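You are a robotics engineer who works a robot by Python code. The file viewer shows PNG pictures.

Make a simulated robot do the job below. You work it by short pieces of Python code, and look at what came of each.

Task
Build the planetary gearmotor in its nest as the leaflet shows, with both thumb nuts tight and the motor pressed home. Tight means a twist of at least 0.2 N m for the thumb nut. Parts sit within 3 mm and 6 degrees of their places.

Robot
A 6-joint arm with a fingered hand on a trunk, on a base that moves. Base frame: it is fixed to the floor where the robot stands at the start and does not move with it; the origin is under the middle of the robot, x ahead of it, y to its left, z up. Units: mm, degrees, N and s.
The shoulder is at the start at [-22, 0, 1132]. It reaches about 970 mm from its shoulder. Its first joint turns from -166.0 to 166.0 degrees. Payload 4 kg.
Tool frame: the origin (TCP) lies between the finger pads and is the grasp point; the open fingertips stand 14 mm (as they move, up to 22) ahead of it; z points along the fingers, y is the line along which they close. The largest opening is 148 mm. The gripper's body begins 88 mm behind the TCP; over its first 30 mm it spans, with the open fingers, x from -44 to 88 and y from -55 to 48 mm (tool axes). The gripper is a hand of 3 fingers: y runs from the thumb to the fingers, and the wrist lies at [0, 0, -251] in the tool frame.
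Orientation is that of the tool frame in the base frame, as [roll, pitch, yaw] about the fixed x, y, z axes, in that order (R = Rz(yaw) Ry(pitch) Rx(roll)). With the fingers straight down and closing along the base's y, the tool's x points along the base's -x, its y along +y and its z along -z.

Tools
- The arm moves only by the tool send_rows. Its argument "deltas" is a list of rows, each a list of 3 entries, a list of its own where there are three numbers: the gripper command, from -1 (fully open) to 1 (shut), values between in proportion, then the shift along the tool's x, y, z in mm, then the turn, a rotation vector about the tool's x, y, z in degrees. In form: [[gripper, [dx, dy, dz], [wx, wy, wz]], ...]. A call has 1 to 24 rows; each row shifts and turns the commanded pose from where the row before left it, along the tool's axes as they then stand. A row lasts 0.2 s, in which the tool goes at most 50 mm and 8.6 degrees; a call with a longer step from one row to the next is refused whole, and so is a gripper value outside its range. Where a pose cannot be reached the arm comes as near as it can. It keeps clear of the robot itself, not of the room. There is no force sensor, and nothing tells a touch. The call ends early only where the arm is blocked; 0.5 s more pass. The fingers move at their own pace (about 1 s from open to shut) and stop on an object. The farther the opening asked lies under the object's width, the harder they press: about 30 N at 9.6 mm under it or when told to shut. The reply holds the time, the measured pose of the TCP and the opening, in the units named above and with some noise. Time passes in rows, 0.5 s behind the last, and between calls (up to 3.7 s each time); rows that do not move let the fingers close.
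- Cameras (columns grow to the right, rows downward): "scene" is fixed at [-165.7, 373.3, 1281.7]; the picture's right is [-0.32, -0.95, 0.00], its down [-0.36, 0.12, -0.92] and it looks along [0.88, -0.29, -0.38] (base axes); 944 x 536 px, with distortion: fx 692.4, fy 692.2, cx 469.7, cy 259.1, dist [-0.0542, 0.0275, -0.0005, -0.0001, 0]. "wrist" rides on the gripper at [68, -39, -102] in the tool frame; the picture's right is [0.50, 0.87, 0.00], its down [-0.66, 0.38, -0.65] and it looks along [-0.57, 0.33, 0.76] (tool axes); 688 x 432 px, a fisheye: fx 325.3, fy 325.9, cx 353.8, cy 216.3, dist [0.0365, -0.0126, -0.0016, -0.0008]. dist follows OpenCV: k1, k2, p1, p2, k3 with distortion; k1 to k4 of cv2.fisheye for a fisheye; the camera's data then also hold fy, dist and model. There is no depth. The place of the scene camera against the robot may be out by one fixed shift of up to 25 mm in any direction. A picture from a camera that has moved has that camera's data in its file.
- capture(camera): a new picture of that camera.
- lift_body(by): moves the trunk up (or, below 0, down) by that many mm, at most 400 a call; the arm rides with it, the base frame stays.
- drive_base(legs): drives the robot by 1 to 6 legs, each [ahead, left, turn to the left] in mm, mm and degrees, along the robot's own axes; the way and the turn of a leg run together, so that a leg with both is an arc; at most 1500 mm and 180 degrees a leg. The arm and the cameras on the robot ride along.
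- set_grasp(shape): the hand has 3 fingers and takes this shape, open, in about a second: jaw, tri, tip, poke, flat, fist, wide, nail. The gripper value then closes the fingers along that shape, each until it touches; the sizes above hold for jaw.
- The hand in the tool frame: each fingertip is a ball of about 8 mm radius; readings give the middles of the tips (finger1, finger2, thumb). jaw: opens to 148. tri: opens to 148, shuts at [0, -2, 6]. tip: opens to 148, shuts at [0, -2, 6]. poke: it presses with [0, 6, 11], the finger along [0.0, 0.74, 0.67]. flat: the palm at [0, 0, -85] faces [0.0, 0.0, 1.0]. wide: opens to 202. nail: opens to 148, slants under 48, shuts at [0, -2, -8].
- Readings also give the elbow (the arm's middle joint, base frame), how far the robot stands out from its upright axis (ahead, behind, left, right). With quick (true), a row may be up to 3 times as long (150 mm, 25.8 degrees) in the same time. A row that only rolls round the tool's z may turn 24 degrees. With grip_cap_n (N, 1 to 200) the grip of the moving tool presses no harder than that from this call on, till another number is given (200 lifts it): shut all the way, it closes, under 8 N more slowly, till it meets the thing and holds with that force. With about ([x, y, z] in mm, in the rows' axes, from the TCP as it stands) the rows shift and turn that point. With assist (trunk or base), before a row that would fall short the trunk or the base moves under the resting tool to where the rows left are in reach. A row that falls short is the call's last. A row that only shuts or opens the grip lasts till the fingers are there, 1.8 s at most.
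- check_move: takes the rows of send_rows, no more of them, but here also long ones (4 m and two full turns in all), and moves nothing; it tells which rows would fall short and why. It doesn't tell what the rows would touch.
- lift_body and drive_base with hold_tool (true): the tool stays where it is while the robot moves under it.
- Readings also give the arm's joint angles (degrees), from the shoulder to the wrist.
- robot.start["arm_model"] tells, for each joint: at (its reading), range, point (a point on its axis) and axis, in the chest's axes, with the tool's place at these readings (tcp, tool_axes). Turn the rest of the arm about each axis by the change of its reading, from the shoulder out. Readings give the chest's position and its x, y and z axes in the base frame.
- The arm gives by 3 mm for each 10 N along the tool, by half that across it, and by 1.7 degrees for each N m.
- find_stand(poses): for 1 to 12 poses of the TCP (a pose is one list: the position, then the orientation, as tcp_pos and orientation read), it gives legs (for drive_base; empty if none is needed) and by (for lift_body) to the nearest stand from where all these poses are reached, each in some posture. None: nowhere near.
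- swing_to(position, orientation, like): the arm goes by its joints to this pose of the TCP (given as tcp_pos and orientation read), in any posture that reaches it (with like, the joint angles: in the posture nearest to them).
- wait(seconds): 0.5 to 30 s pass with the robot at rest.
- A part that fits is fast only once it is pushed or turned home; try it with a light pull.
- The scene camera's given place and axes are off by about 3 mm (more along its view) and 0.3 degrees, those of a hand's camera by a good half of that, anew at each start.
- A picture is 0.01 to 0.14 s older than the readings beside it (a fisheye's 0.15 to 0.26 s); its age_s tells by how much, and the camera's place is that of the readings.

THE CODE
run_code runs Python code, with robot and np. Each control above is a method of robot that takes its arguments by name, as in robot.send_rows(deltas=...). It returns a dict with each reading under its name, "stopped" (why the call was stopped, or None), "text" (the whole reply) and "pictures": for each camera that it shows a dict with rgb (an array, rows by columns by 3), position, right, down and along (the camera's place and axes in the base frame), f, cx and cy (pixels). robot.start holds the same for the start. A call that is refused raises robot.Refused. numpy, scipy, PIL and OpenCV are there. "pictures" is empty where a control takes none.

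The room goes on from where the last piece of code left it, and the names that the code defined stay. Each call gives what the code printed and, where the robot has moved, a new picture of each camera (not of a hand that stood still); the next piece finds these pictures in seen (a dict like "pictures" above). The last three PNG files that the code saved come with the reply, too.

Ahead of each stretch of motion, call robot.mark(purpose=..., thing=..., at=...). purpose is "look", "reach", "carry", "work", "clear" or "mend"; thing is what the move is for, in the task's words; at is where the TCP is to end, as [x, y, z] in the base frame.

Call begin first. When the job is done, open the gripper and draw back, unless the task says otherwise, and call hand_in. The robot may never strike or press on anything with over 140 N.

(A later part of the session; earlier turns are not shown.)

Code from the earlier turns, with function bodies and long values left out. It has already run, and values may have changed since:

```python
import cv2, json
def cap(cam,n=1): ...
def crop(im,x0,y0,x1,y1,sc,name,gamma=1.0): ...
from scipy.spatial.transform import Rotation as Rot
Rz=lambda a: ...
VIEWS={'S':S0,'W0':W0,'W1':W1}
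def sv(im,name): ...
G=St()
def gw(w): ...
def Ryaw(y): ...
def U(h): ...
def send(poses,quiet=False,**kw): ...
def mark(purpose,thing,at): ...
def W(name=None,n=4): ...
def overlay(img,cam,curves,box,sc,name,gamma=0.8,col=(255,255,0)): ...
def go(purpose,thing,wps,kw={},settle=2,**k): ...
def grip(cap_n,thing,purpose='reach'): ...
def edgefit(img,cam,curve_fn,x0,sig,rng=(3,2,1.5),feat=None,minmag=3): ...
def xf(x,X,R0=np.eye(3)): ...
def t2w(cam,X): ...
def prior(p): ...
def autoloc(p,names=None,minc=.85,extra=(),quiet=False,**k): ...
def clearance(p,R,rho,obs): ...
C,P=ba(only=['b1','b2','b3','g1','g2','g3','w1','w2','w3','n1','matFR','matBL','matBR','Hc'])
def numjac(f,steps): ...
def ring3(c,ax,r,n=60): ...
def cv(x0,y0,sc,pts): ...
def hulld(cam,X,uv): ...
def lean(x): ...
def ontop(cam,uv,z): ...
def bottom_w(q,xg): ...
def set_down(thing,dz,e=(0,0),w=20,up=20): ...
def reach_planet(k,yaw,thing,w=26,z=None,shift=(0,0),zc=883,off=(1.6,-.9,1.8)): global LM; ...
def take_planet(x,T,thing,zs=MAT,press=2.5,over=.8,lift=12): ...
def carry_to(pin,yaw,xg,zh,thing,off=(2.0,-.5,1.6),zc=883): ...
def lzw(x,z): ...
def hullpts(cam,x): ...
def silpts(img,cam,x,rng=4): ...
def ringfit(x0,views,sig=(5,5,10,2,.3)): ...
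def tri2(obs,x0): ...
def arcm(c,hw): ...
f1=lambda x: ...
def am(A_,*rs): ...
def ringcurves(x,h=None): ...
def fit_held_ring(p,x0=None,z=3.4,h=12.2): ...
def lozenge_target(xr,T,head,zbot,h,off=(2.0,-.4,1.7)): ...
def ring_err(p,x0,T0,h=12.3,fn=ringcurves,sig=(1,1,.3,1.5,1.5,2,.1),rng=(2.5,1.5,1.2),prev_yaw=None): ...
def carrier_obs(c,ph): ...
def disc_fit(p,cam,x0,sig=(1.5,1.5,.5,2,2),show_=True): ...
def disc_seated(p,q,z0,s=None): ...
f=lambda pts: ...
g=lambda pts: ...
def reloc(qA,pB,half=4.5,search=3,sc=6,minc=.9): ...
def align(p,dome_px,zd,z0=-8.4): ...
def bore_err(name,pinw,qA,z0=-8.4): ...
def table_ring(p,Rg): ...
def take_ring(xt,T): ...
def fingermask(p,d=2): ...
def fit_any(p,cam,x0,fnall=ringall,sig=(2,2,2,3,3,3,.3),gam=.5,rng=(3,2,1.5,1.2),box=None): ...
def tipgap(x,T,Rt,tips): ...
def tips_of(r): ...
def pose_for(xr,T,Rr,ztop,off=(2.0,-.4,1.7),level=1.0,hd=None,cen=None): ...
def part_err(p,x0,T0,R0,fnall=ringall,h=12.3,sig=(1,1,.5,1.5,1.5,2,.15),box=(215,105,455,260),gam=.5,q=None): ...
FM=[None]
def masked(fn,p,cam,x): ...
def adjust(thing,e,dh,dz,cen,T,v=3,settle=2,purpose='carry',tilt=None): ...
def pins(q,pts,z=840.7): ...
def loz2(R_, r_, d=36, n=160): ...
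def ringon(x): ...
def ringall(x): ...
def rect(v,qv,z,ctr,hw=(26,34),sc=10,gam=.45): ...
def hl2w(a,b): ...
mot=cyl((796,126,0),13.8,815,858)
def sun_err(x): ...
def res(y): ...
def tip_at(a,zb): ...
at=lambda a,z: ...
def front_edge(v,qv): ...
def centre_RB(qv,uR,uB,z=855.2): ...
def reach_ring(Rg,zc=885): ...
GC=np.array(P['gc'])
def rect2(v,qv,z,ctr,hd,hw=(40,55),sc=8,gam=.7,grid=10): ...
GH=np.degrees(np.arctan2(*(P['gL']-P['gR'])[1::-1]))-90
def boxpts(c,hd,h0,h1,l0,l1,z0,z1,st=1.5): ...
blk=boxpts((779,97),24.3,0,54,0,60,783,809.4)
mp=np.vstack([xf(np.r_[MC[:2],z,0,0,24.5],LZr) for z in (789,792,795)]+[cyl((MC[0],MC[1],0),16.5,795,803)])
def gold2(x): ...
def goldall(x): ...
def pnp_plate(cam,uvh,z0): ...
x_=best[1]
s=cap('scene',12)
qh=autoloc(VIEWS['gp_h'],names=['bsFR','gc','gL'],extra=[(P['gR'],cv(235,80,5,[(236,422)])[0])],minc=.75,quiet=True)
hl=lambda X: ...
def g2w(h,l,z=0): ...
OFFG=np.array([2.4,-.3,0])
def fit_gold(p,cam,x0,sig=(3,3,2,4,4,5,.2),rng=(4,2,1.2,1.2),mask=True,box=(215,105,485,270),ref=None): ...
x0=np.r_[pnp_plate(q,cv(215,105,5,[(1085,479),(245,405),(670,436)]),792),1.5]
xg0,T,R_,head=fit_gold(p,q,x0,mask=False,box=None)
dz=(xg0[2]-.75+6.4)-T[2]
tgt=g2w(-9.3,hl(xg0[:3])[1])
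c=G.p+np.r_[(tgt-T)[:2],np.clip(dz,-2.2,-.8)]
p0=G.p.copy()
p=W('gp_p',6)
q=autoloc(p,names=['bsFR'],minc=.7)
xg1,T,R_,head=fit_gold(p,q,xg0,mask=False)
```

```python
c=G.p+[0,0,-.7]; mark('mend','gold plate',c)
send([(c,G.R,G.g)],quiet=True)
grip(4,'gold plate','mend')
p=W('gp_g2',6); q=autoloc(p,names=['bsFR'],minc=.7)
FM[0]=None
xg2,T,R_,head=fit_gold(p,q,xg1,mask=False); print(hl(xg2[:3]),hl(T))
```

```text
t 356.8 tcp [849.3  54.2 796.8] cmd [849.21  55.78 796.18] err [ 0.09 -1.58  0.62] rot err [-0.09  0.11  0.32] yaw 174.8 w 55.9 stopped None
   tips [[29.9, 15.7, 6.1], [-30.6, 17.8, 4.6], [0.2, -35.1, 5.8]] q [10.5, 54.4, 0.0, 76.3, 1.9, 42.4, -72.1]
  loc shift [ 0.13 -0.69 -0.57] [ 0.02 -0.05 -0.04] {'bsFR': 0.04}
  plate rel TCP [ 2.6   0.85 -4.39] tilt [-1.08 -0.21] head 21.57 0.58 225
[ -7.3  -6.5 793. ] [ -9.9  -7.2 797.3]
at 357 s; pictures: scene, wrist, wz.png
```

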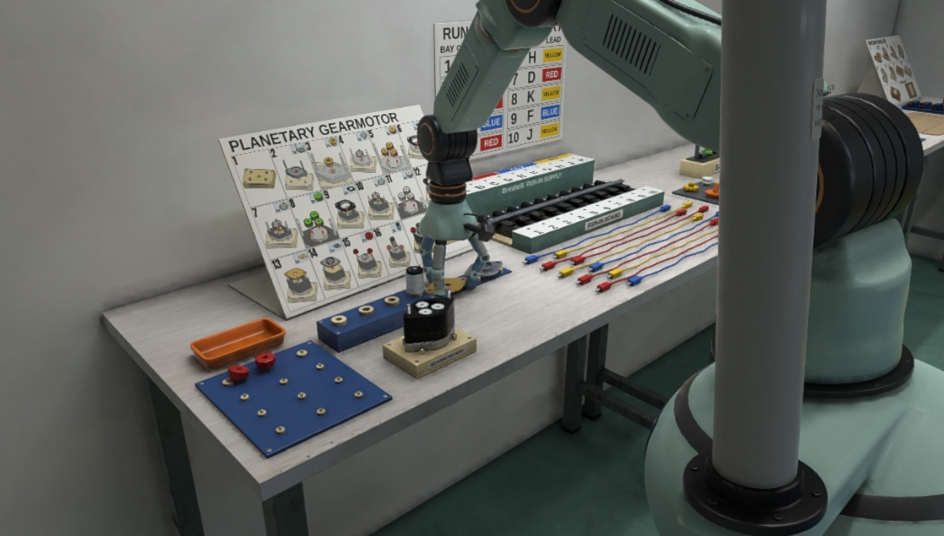

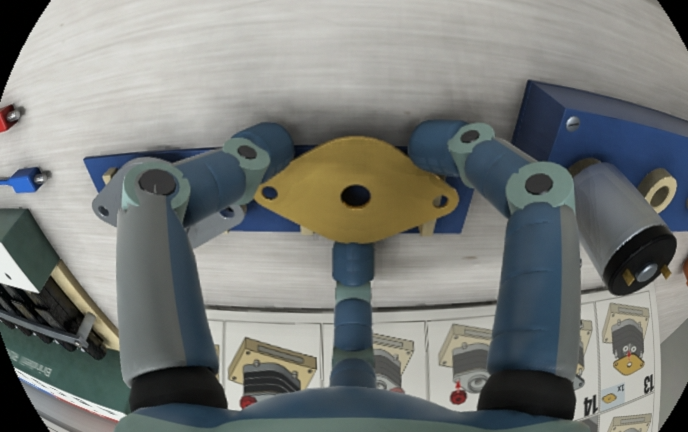

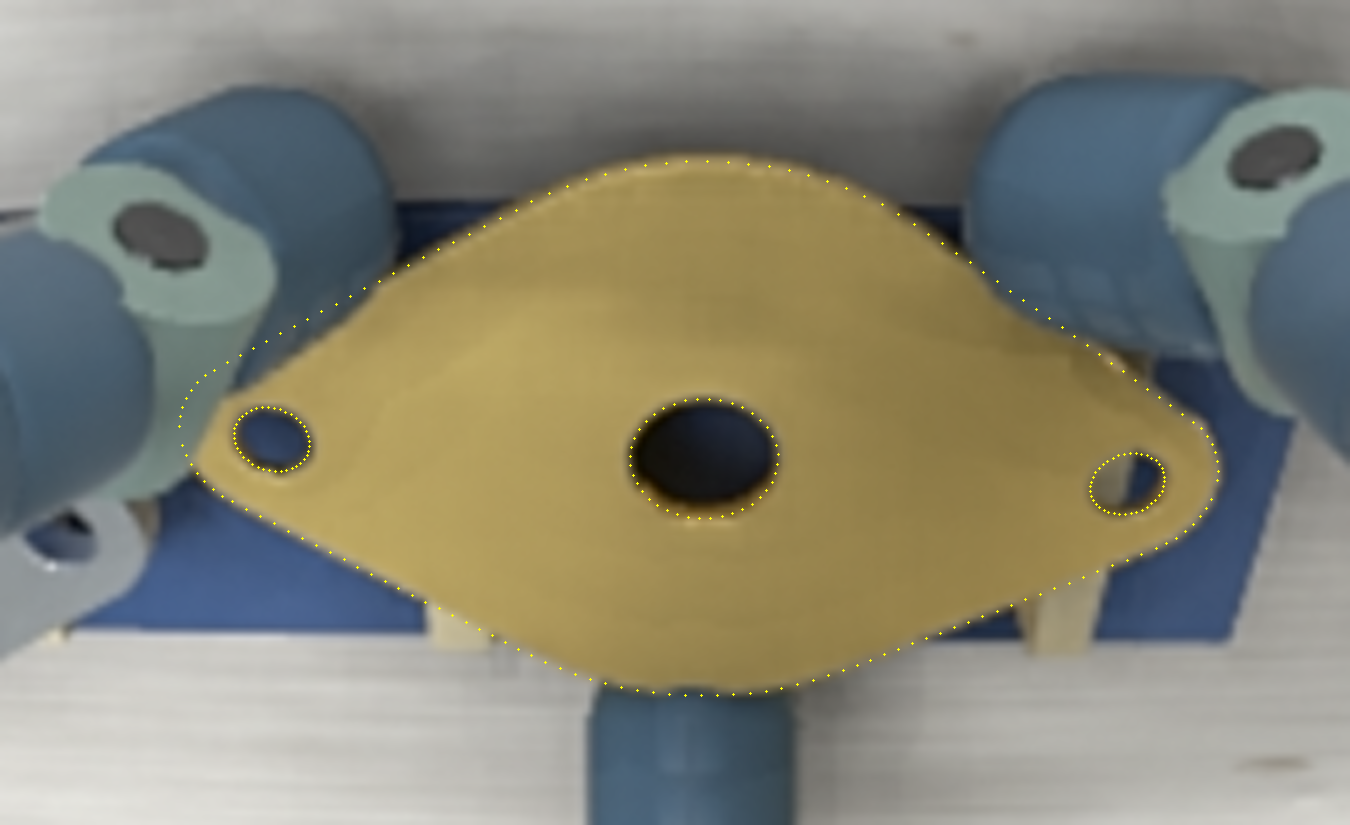

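```python
go('carry','gold plate',[dict(p=G.p+[0,0,20],v=7)],settle=3,acc=4)
p=W('gp_l',6); cam=prior(p); T2=t2w(cam,[0,0,0]); FM[0]=None
x0=xg2.copy(); x0[:3]=T2+(xg2[:3]-T)
xr,Tr0,Rr,head=fit_gold(p,cam,x0)
```

```text
t 358.7 tcp [849.4  54.7 815.4] cmd [849.21  55.78 816.18] err [ 0.19 -1.08 -0.78] rot err [0.01 0.1  0.32] yaw 174.8 w 14.9 stopped None
   tips [[14.6, 8.1, 5.5], [-14.7, 8.3, 6.3], [-0.3, -14.9, 6.6]] q [10.6, 52.2, 0.0, 77.1, 1.9, 43.8, -72.2]
  plate rel TCP [ 3.16  0.89 -4.84] tilt [-3.01 -2.51] head 29.57 0.23 33
at 359 s; pictures: scene, wrist, wz.png
```

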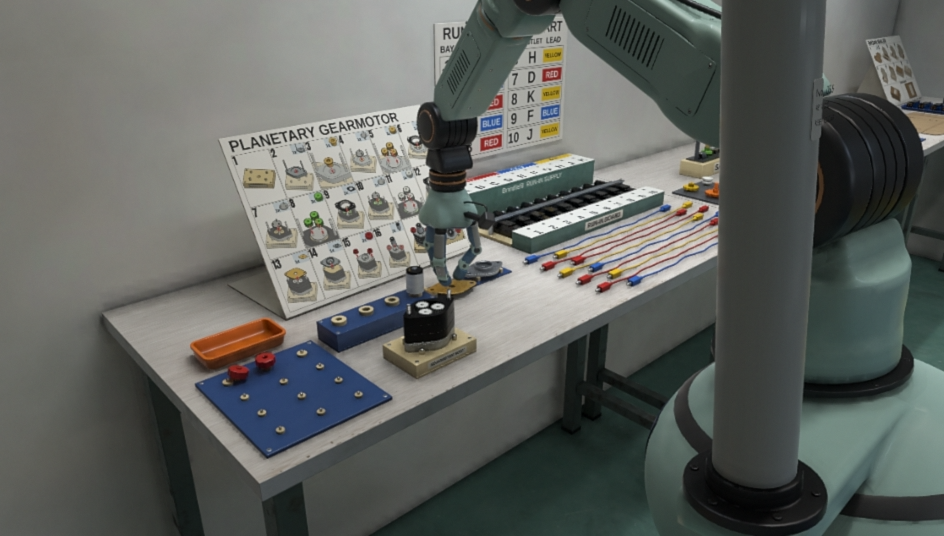

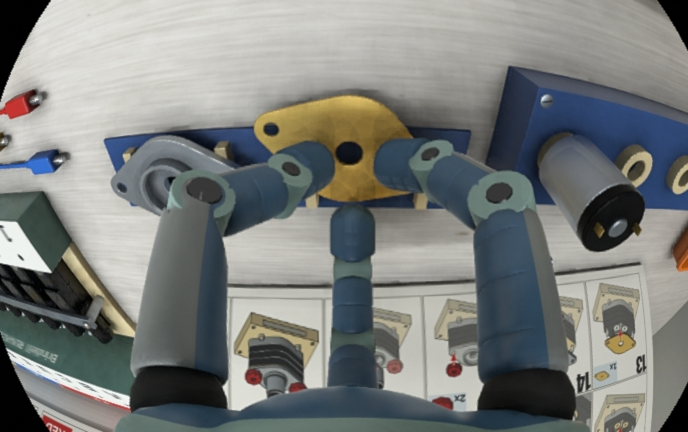

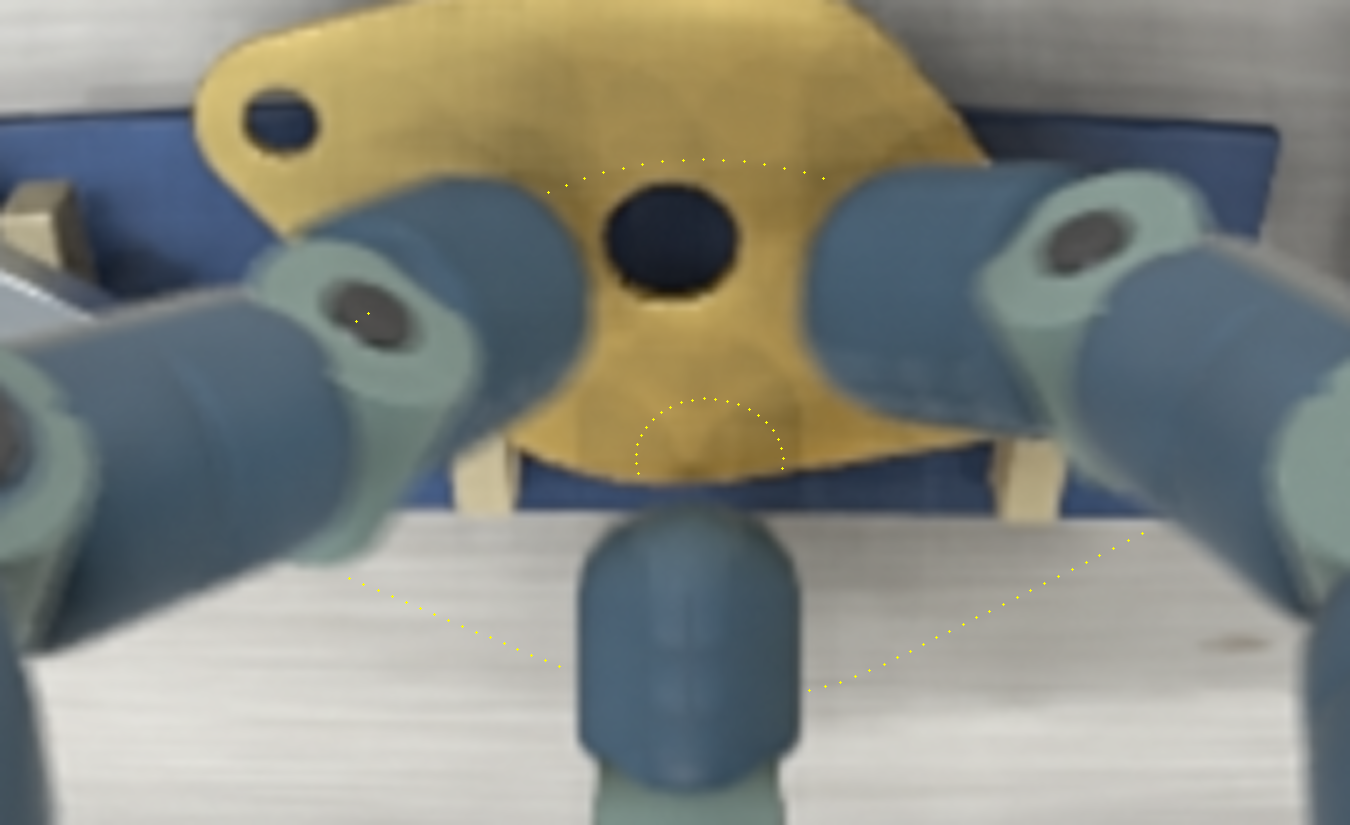

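```python
p=W('gp_d',8); q=autoloc(p,names=['bsFR'],minc=.7); T=t2w(q,[0,0,0]); print(T-G.p,G.last['width'])
cc=ontop(q,cv(215,105,5,[(672,240)])[0],792.3); hr=ontop(q,cv(215,105,5,[(282,121)])[0],792.3); print(hl(cc),hl(hr),np.linalg.norm(cc-hr))
hd=np.degrees(np.arctan2(*(cc-hr)[1::-1]))-90
FM[0]=cv2.dilate(((p['f32'][...,2]-p['f32'][...,0]>8)&(p['f32'][...,1]>p['f32'][...,2]*.68)|(p['f32'][...,1]>p['f32'][...,0]+8)&(p['f32'][...,1]>p['f32'][...,2])).astype(np.uint8),np.ones((5,5),np.uint8))
xg3,T,R_,head=fit_gold(p,q,np.r_[cc,0,0,hd,1.5],sig=(2,2,1,3,3,3,.2),box=(225,80,465,230)); print(hl(xg3[:3]),head-GH)
s=cap('scene',12); crop(s['f32'],410,245,500,305,14,'sz.png',.7)
```

```text
loc shift [ 0.24 -0.99 -0.58] [ 0.03 -0.07 -0.05] {'bsFR': 0.06}
[ 2.01 -0.8   1.29] 14.9
[-15.9  -9.5 792.3] [-28.3 -43.4 792.3] 36.03286682911629
  plate rel TCP [ -5.33  -4.36 -24.23] tilt [ 0.63 -1.07] head 5.17 0.27 90
[-16.3  -9.7 793.2] -19.606444396617594
at 359 s; pictures: wz.png, sz.png
```

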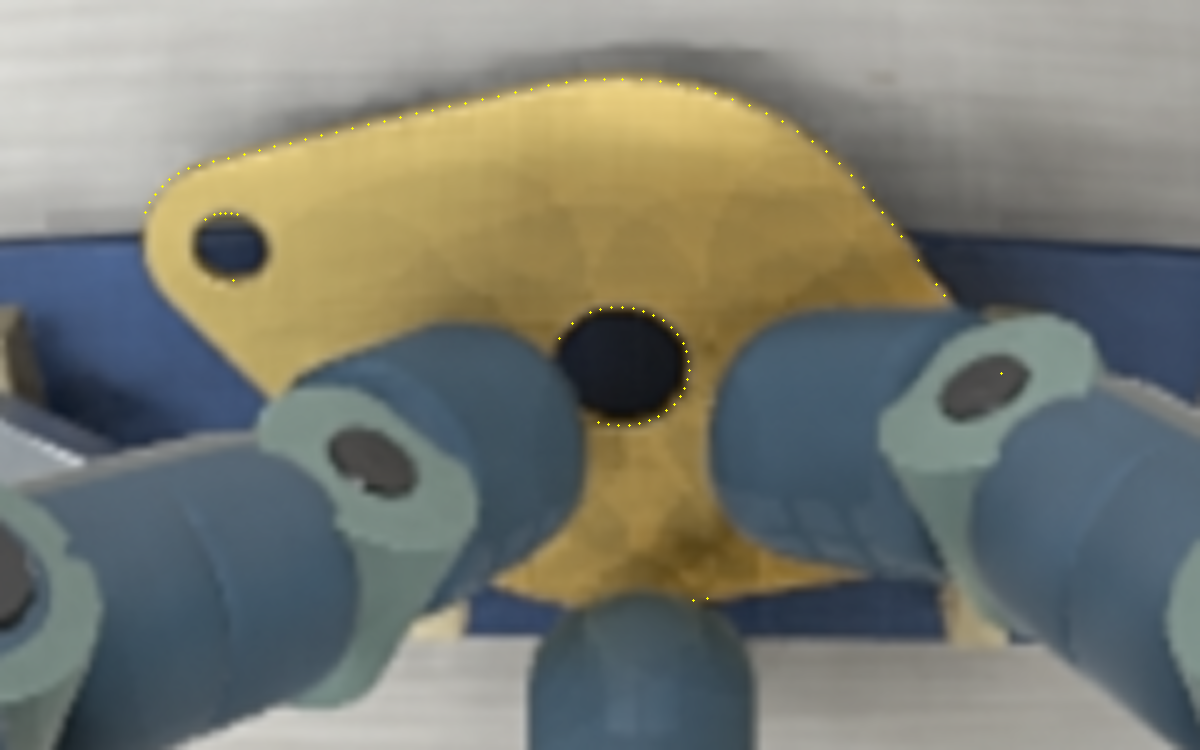

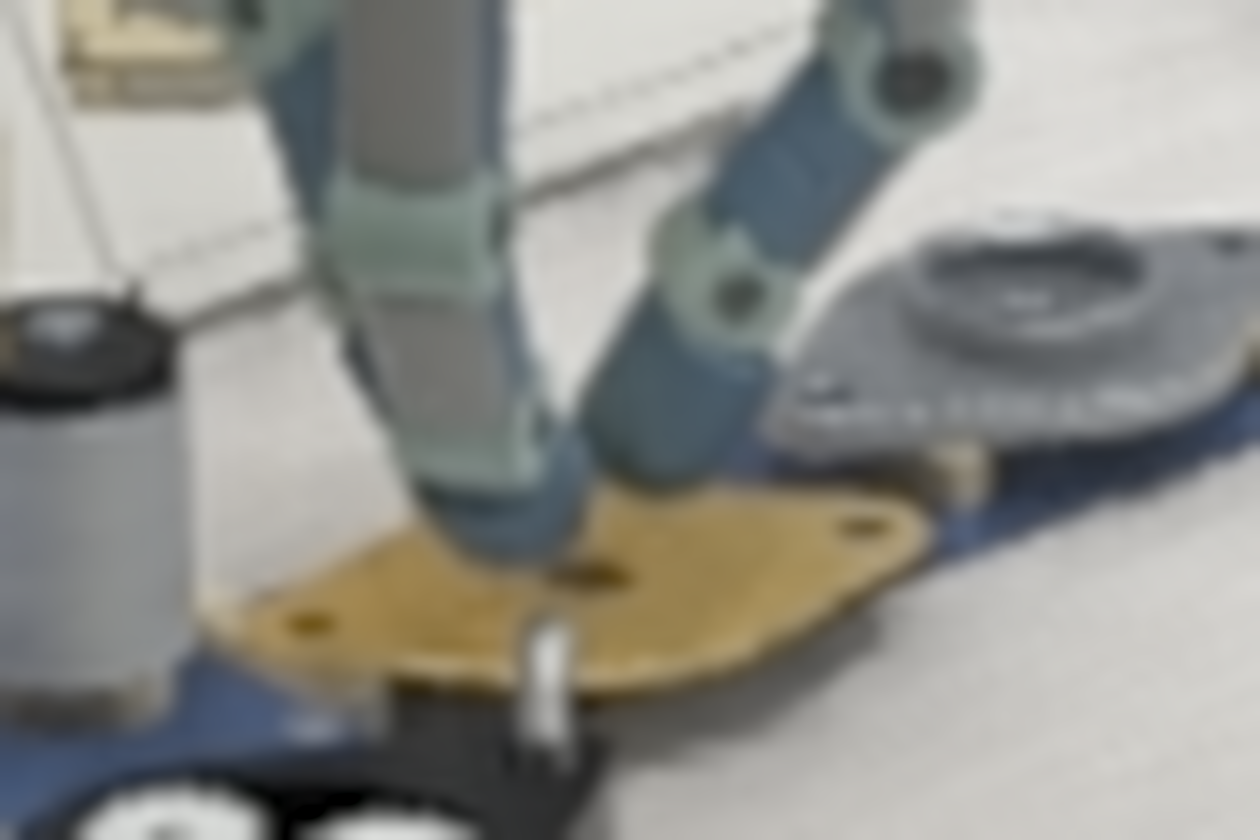

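```python
hp=head; cen=xg3[:3].copy(); cen[:2]=(xg3[:2]+cc[:2])/2
Tt=np.r_[cen[:2]-12.4*U(hp+90)[:2]+1.2*U(hp)[:2],0]
# lean the hand 1.6 deg so that the back finger, which stands over the tray, is the highest
Rg=Rot.from_rotvec(np.radians(1.6)*np.cross(U(hp+30),[0,0,1.])).as_matrix()@Ryaw(hp+180)
tp=lambda rho:np.array([U(a)*rho+[0,0,6] for a in (30,150,-90)])@Rg.T
print([hl(Tt+t).round(1) for t in tp(45)],[hl(Tt+t).round(1) for t in tp(39.6)])
Tt[2]=799.0
print([clearance(Tt,Rg,45,{k:o_}) for k,o_ in dict(mot=mot,blk=blk,mp=mp).items()])
c=Tt-[2.2,-.6,1.3]
go('mend','gold plate',[dict(p=np.r_[c[:2],G.p[2]],R=Rg,w=74,v=5,b=3),dict(p=c+[0,0,8],v=6,b=2),dict(p=c,v=4)],settle=3,acc=6,kw=dict(grip_cap_n=200))
p=W('gp_e',6); q=autoloc(p,names=['bsFR'],minc=.7); T=t2w(q,[0,0,0]); print(T-G.p)
xg4,T,R_,head=fit_gold(p,q,xg3,sig=(2,2,1,3,3,3,.2),mask=False); print(hl(xg4[:3]),head-GH)
print('tips',[hl(t2w(q,t)).round(1) for t in tips_of(G.last)])
```

```text
[array([-48.1,  12.6,  -6.6]), array([ 25.3, -13.6,  -4.7]), array([-34.1, -64.1,  -6.6])] [array([-44.6,   8.5,  -6.6]), array([ 20. , -14.5,  -4.9]), array([-32.2, -59. ,  -6.6])]
[(np.float64(39.2), 'mot'), (np.float64(29.1), 'blk'), (np.float64(9.6), 'mp')]
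t 361.3 tcp [847.7  37.9 797.6] cmd [846.53  38.66 797.7 ] err [ 1.17 -0.76 -0.1 ] rot err [0.08 0.19 0.14] yaw 185.2 w 72.5 stopped None
   tips [[39.0, 23.3, 6.5], [-38.3, 22.6, 5.4], [0.2, -44.6, 6.4]] q [12.4, 52.7, 0.0, 80.0, 3.7, 39.0, -85.7]
no landmarks
[1.53 0.32 1.85]
  plate rel TCP [-1.42 12.24 -6.53] tilt [-1.41 -0.5 ] head 4.7 0.57 246
[-16.5  -8.6 793. ] -20.073759296445935
tips [array([-48.2,  14.4, 792.6]), array([ 24.4, -12. , 795.4]), array([-34.2, -62.5, 792.3])]
at 361 s; pictures: scene, wrist, wz.png
```

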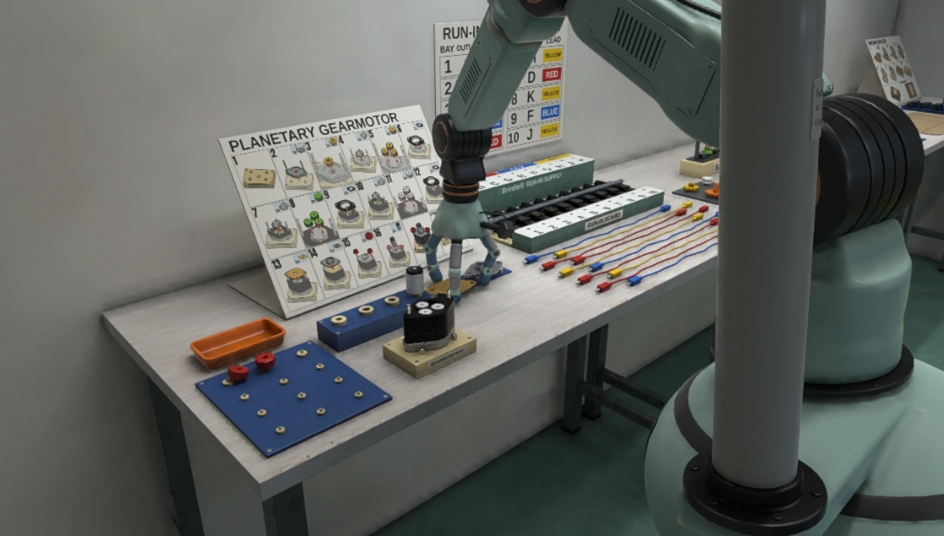

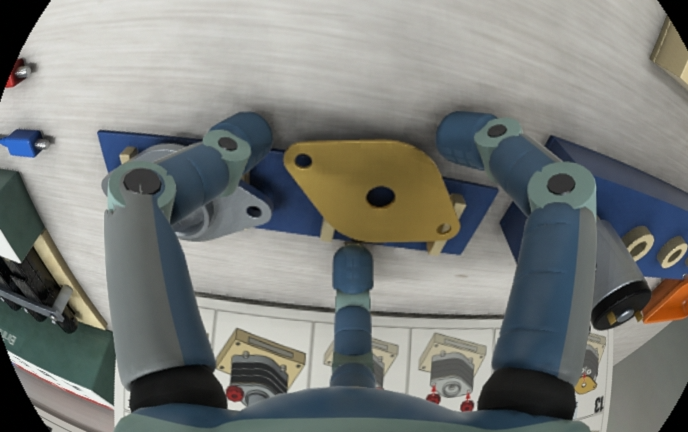

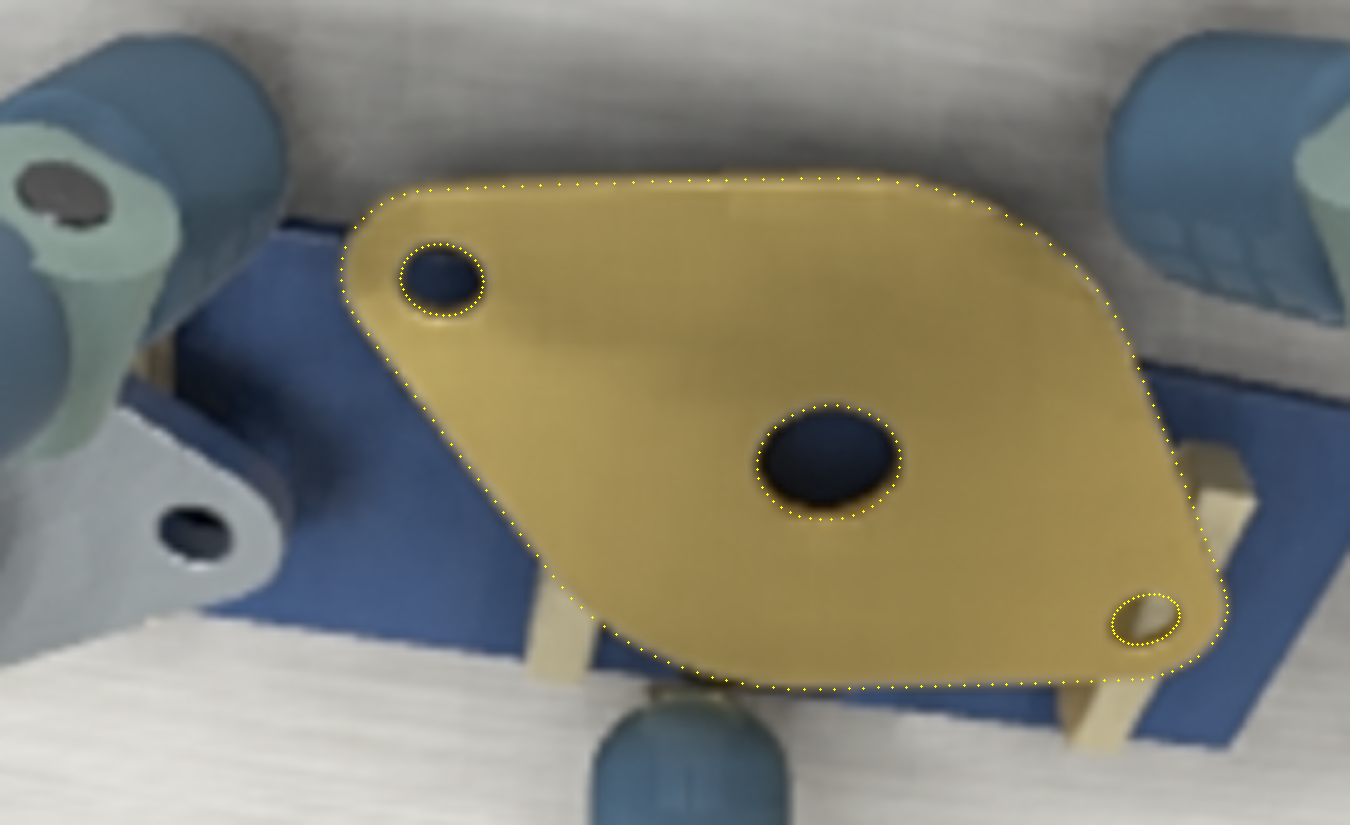

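```python
crop(p['f32'],328,228,380,275,22,'wz.png',.6)
print('plate top rel TCP',xg4[2]-T[2],'tips rel plate top',[round(t2w(q,t)[2]-xg4[2],1) for t in tips_of(G.last)])
s=cap('scene',12); crop(s['f32'],420,255,510,315,14,'sz.png',.7)
```

```text
plate top rel TCP -6.531142564183142 tips rel plate top [np.float64(-0.4), np.float64(2.4), np.float64(-0.7)]
at 361 s; pictures: wz.png, sz.png
```

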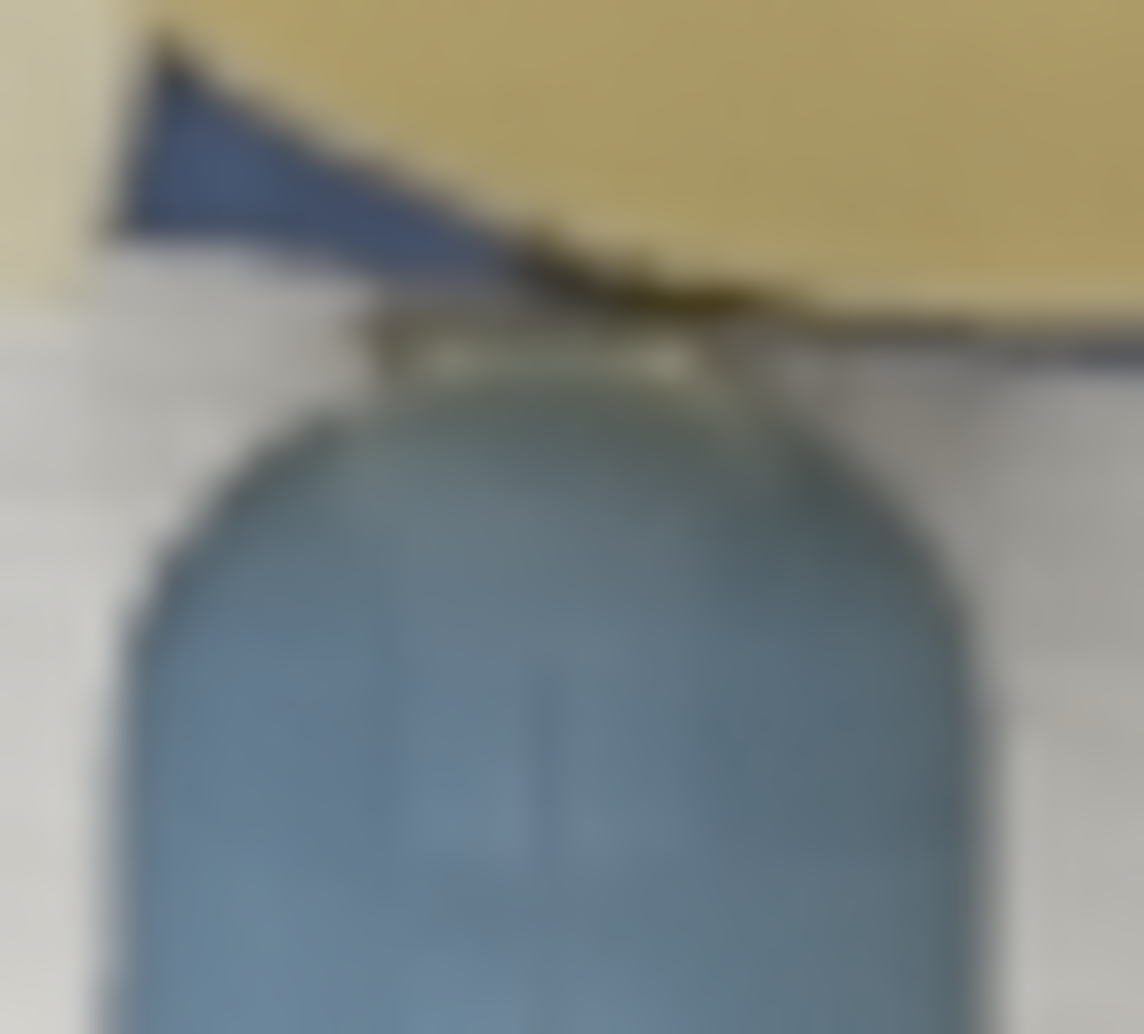

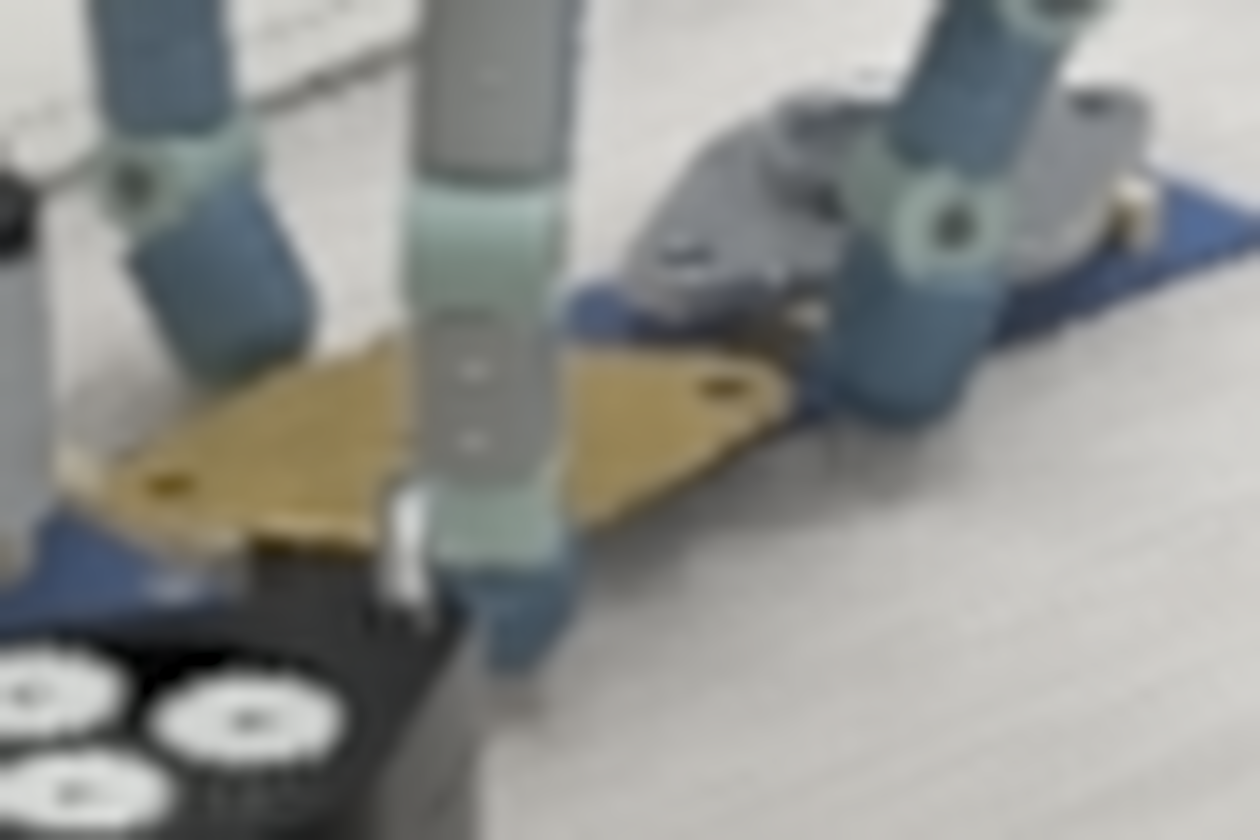

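```python
c=G.p+[0,0,-1.0]; mark('mend','gold plate',c)
send([(c,G.R,gw(74)),(c,G.R,gw(69.5)),(c,G.R,gw(65.5)),(c,G.R,gw(61.5)),(c,G.R,gw(57.5)),(c,G.R,gw(57.5))],grip_cap_n=4)
p=W('gp_f',6); q=prior(p); T=t2w(q,[0,0,0])
FM[0]=fingermask(p); M=FM[0].copy()
xg5,T,R_,head=fit_gold(p,q,xg4,sig=(2,2,1,3,3,3,.2),mask=False); print(hl(xg5[:3]),head-GH)
def gaps(x,cam,r):
    o=xf(x,loz2(27,7.96)-[0,0,.75]); o=np.vstack([o+(np.roll(o,-1,0)-o)*k/8 for k in range(8)]); out=[]
    for t in tips_of(r):
        X=t2w(cam,t); i=np.linalg.norm(o[:,:2]-X[:2],axis=1).argmin(); out.append((round(float(np.linalg.norm(o[i,:2]-X[:2])),1),round(float(X[2]-o[i,2]),1)))
    return out
print('tip to edge (across, above)',gaps(xg5,q,G.last))
```

```text
t 362.9 tcp [847.4  36.6 796.1] cmd [846.53  38.66 796.7 ] err [ 0.87 -2.06 -0.6 ] rot err [0.08 0.19 0.14] yaw 185.2 w 59.7 stopped None
   tips [[32.6, 18.8, 5.9], [-32.0, 17.9, 4.9], [-0.1, -37.8, 6.3]] q [12.3, 52.8, 0.0, 80.0, 3.7, 38.9, -85.7]
  plate rel TCP [-0.74 12.62 -5.68] tilt [-1.85 -0.85] head 5.18 0.54 229
[-15.8  -8.3 792.9] -19.59523584736861
tip to edge (across, above) [(5.4, 0.9), (6.2, 1.7), (6.4, 0.1)]
at 363 s; pictures: scene, wrist, wz.png
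```

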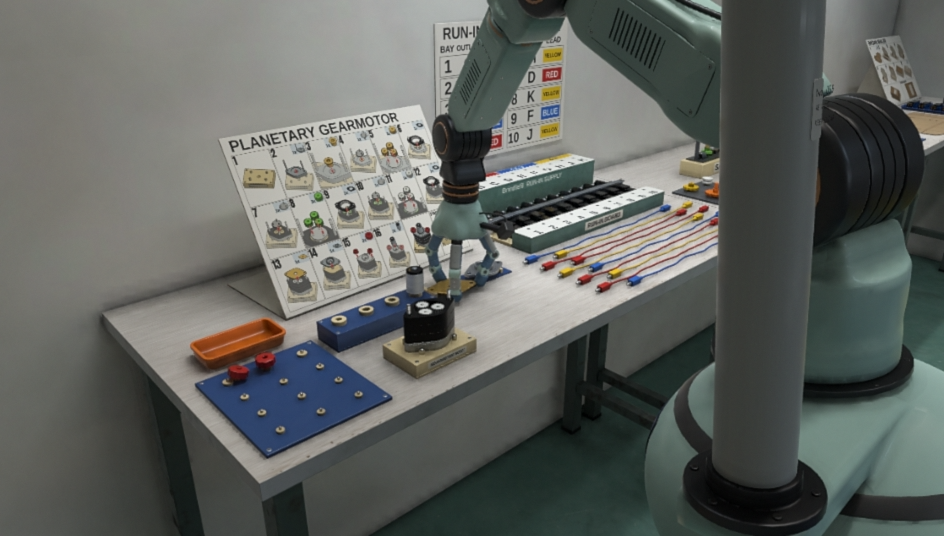

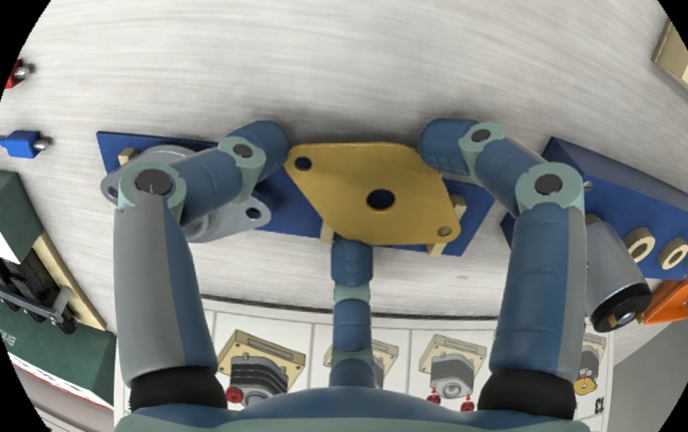

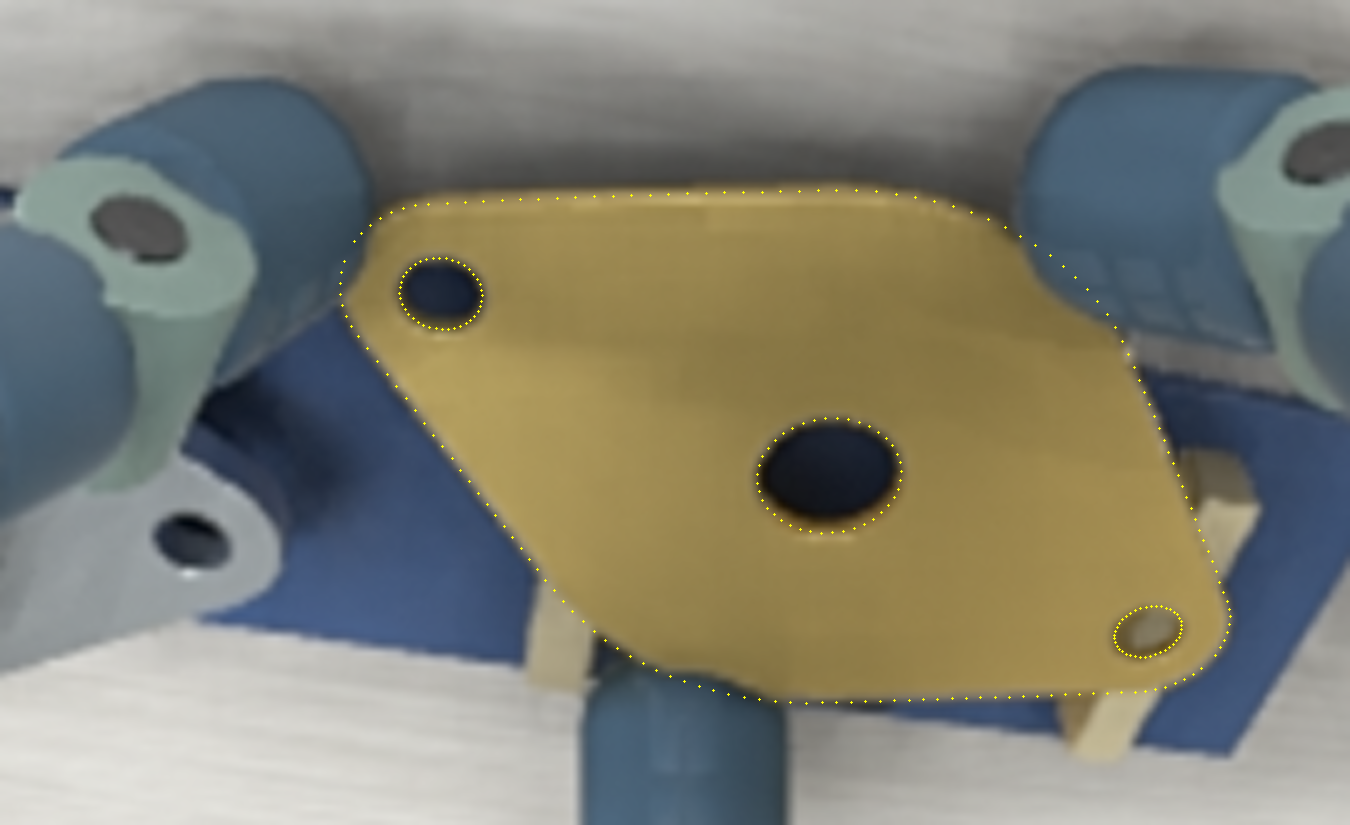

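```python
import inspect
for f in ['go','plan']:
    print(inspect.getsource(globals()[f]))
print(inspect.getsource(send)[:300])
print(G.last['text'])
p=W('gp_g'); sv(cv2.resize(p['rgb'],None,fx=1.6,fy=1.6,interpolation=cv2.INTER_CUBIC),'w.png')
s=cap('scene',3); sv(s['rgb'],'s.png')
x,T,R,head=fit_gold(p,prior(p),xg5)
```

```text
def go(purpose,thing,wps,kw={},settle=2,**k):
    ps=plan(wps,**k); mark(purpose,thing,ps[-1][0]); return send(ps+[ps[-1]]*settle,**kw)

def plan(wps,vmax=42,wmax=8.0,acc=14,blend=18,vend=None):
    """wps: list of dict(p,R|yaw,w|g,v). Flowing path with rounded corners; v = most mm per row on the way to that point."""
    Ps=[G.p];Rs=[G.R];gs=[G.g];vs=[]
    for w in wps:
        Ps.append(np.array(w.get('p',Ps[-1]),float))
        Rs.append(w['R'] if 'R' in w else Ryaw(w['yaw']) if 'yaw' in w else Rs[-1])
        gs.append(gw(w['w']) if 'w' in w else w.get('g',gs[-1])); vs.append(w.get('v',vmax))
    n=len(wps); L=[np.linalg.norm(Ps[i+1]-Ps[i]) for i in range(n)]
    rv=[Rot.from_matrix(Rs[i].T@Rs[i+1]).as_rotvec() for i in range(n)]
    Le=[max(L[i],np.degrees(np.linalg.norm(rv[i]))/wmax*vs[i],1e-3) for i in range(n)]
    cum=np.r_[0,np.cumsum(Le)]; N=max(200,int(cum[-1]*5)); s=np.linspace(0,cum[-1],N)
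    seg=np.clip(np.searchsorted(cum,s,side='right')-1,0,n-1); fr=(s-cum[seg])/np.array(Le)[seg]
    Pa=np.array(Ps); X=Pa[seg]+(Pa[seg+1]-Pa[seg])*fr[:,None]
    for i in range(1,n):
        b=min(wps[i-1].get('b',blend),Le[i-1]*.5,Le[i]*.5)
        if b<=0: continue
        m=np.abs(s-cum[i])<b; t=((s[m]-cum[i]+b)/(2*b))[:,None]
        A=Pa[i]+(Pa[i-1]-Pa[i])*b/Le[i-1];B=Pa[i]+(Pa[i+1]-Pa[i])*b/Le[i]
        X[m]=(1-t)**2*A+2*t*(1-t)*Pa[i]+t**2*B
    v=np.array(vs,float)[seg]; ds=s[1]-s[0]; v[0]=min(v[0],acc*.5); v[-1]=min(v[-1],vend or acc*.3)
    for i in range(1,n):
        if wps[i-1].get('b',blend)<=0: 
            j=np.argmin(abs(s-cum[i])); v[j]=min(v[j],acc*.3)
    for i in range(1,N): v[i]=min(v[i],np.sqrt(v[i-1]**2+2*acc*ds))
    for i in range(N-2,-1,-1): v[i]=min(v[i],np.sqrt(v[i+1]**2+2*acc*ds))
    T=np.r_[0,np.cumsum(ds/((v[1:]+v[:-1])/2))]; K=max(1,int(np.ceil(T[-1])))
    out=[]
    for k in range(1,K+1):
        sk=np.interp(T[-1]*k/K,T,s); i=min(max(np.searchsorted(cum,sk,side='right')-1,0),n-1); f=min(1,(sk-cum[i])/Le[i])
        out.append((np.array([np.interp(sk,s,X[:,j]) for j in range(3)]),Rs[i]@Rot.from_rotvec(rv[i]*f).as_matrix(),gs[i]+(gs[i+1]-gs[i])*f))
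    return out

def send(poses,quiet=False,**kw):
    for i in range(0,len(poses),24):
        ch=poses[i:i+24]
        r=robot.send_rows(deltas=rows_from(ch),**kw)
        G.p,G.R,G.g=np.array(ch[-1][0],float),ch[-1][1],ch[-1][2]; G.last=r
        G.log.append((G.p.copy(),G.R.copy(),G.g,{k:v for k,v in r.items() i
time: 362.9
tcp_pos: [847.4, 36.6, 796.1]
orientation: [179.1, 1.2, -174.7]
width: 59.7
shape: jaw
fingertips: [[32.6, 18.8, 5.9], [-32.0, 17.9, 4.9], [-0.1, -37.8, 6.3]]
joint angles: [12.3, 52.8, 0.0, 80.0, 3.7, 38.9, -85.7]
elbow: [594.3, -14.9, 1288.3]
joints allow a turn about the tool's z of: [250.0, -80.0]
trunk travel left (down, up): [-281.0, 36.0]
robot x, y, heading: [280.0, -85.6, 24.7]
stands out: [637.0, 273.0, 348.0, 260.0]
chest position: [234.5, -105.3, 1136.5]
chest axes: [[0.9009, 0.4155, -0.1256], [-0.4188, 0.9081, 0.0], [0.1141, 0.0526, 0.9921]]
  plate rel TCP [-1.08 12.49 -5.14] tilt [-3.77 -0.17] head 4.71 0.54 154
at 363 s; pictures: w.png, s.png, wz.png
```

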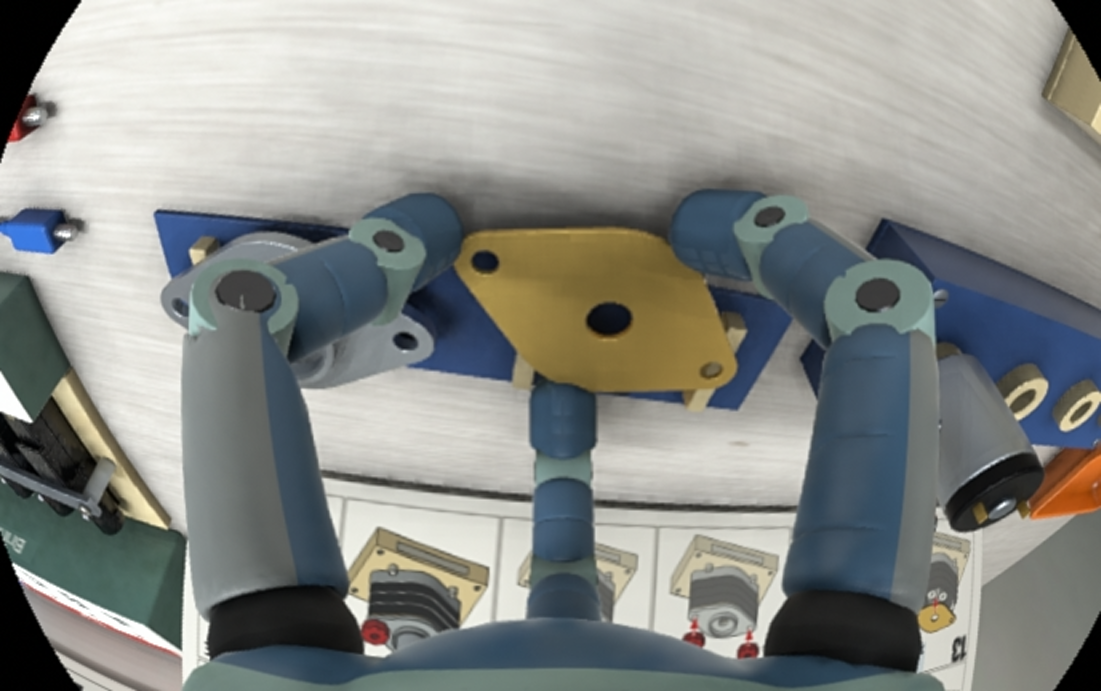

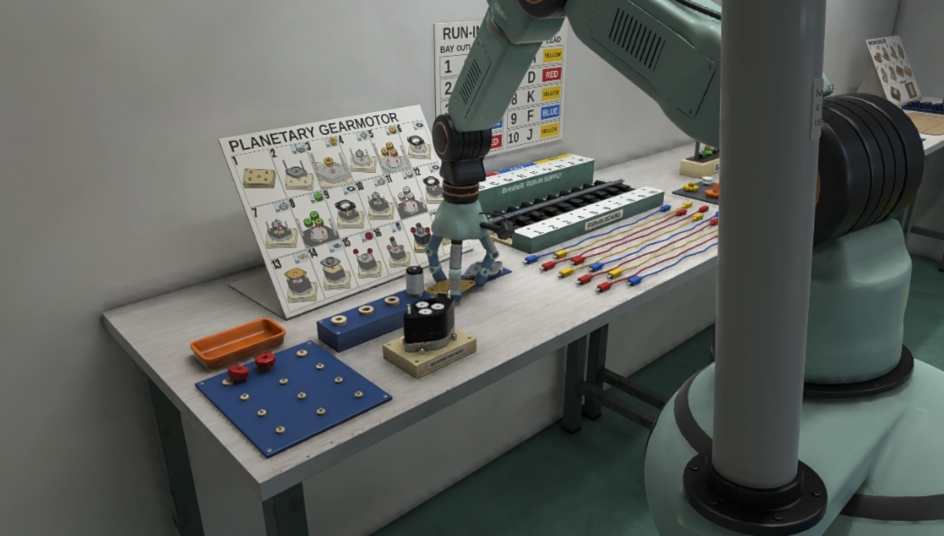

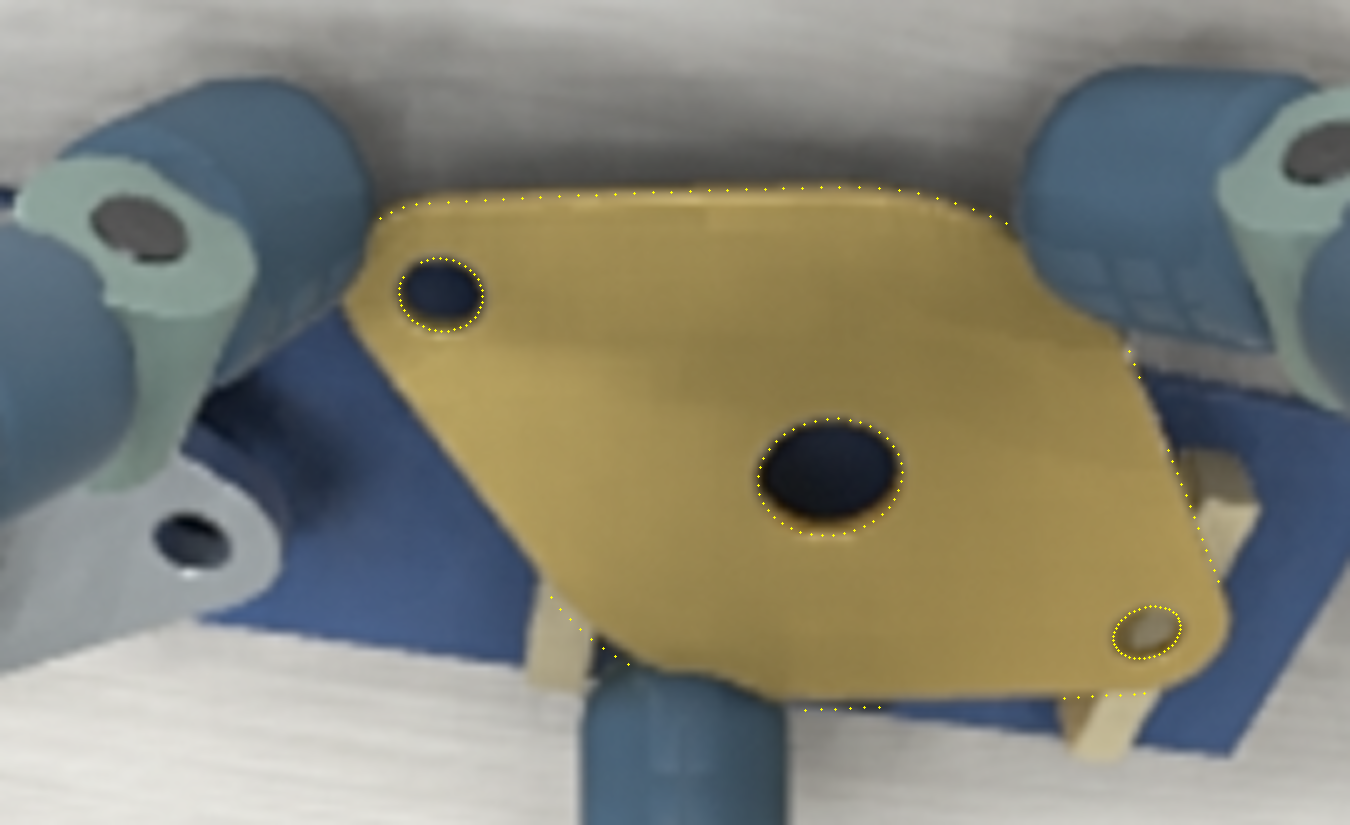

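```python
pf=VIEWS['gp_f']
d=np.abs(pf['f32']-p['f32']).mean(2)
crop(np.dstack([pf['f32'].mean(2),p['f32'].mean(2),p['f32'].mean(2)]),215,105,485,270,5,'d.png',.8)
x=xg5.copy()
for i in range(3):
    x,T,R,head=fit_gold(p,prior(p),x,sig=(3,3,3,8,8,5,.2),rng=(4,3,2,1.2))
print(gaps(x,prior(p),G.last))
x2=xg5.copy()
for i in range(3):
    x2,T,R,head=fit_gold(pf,prior(pf),x2,sig=(3,3,3,8,8,5,.2),rng=(4,3,2,1.2),box=None)
print(x,x2)
```

```text
plate rel TCP [-1.07 12.49 -5.16] tilt [-3.79 -0.2 ] head 4.73 0.53 154
  plate rel TCP [-1.11 12.47 -5.11] tilt [-3.82 -0.11] head 4.68 0.54 153
  plate rel TCP [-1.11 12.48 -5.11] tilt [-3.8  -0.13] head 4.7 0.54 153
[(5.3, 1.3), (6.5, 0.3), (6.3, -1.1)]
  plate rel TCP [-1.01 12.53 -5.24] tilt [-3.66 -0.29] head 4.79 0.52 152
  plate rel TCP [-1.04 12.51 -5.2 ] tilt [-3.77 -0.24] head 4.76 0.52 153
  plate rel TCP [-1.03 12.51 -5.21] tilt [-3.76 -0.25] head 4.77 0.52 153
[845.94  51.47 793.5    0.29  -3.8    4.7    1.5 ] [845.99  51.51 793.4    0.4   -3.75   4.78   1.5 ]
at 363 s; pictures: d.png, wz.png
```

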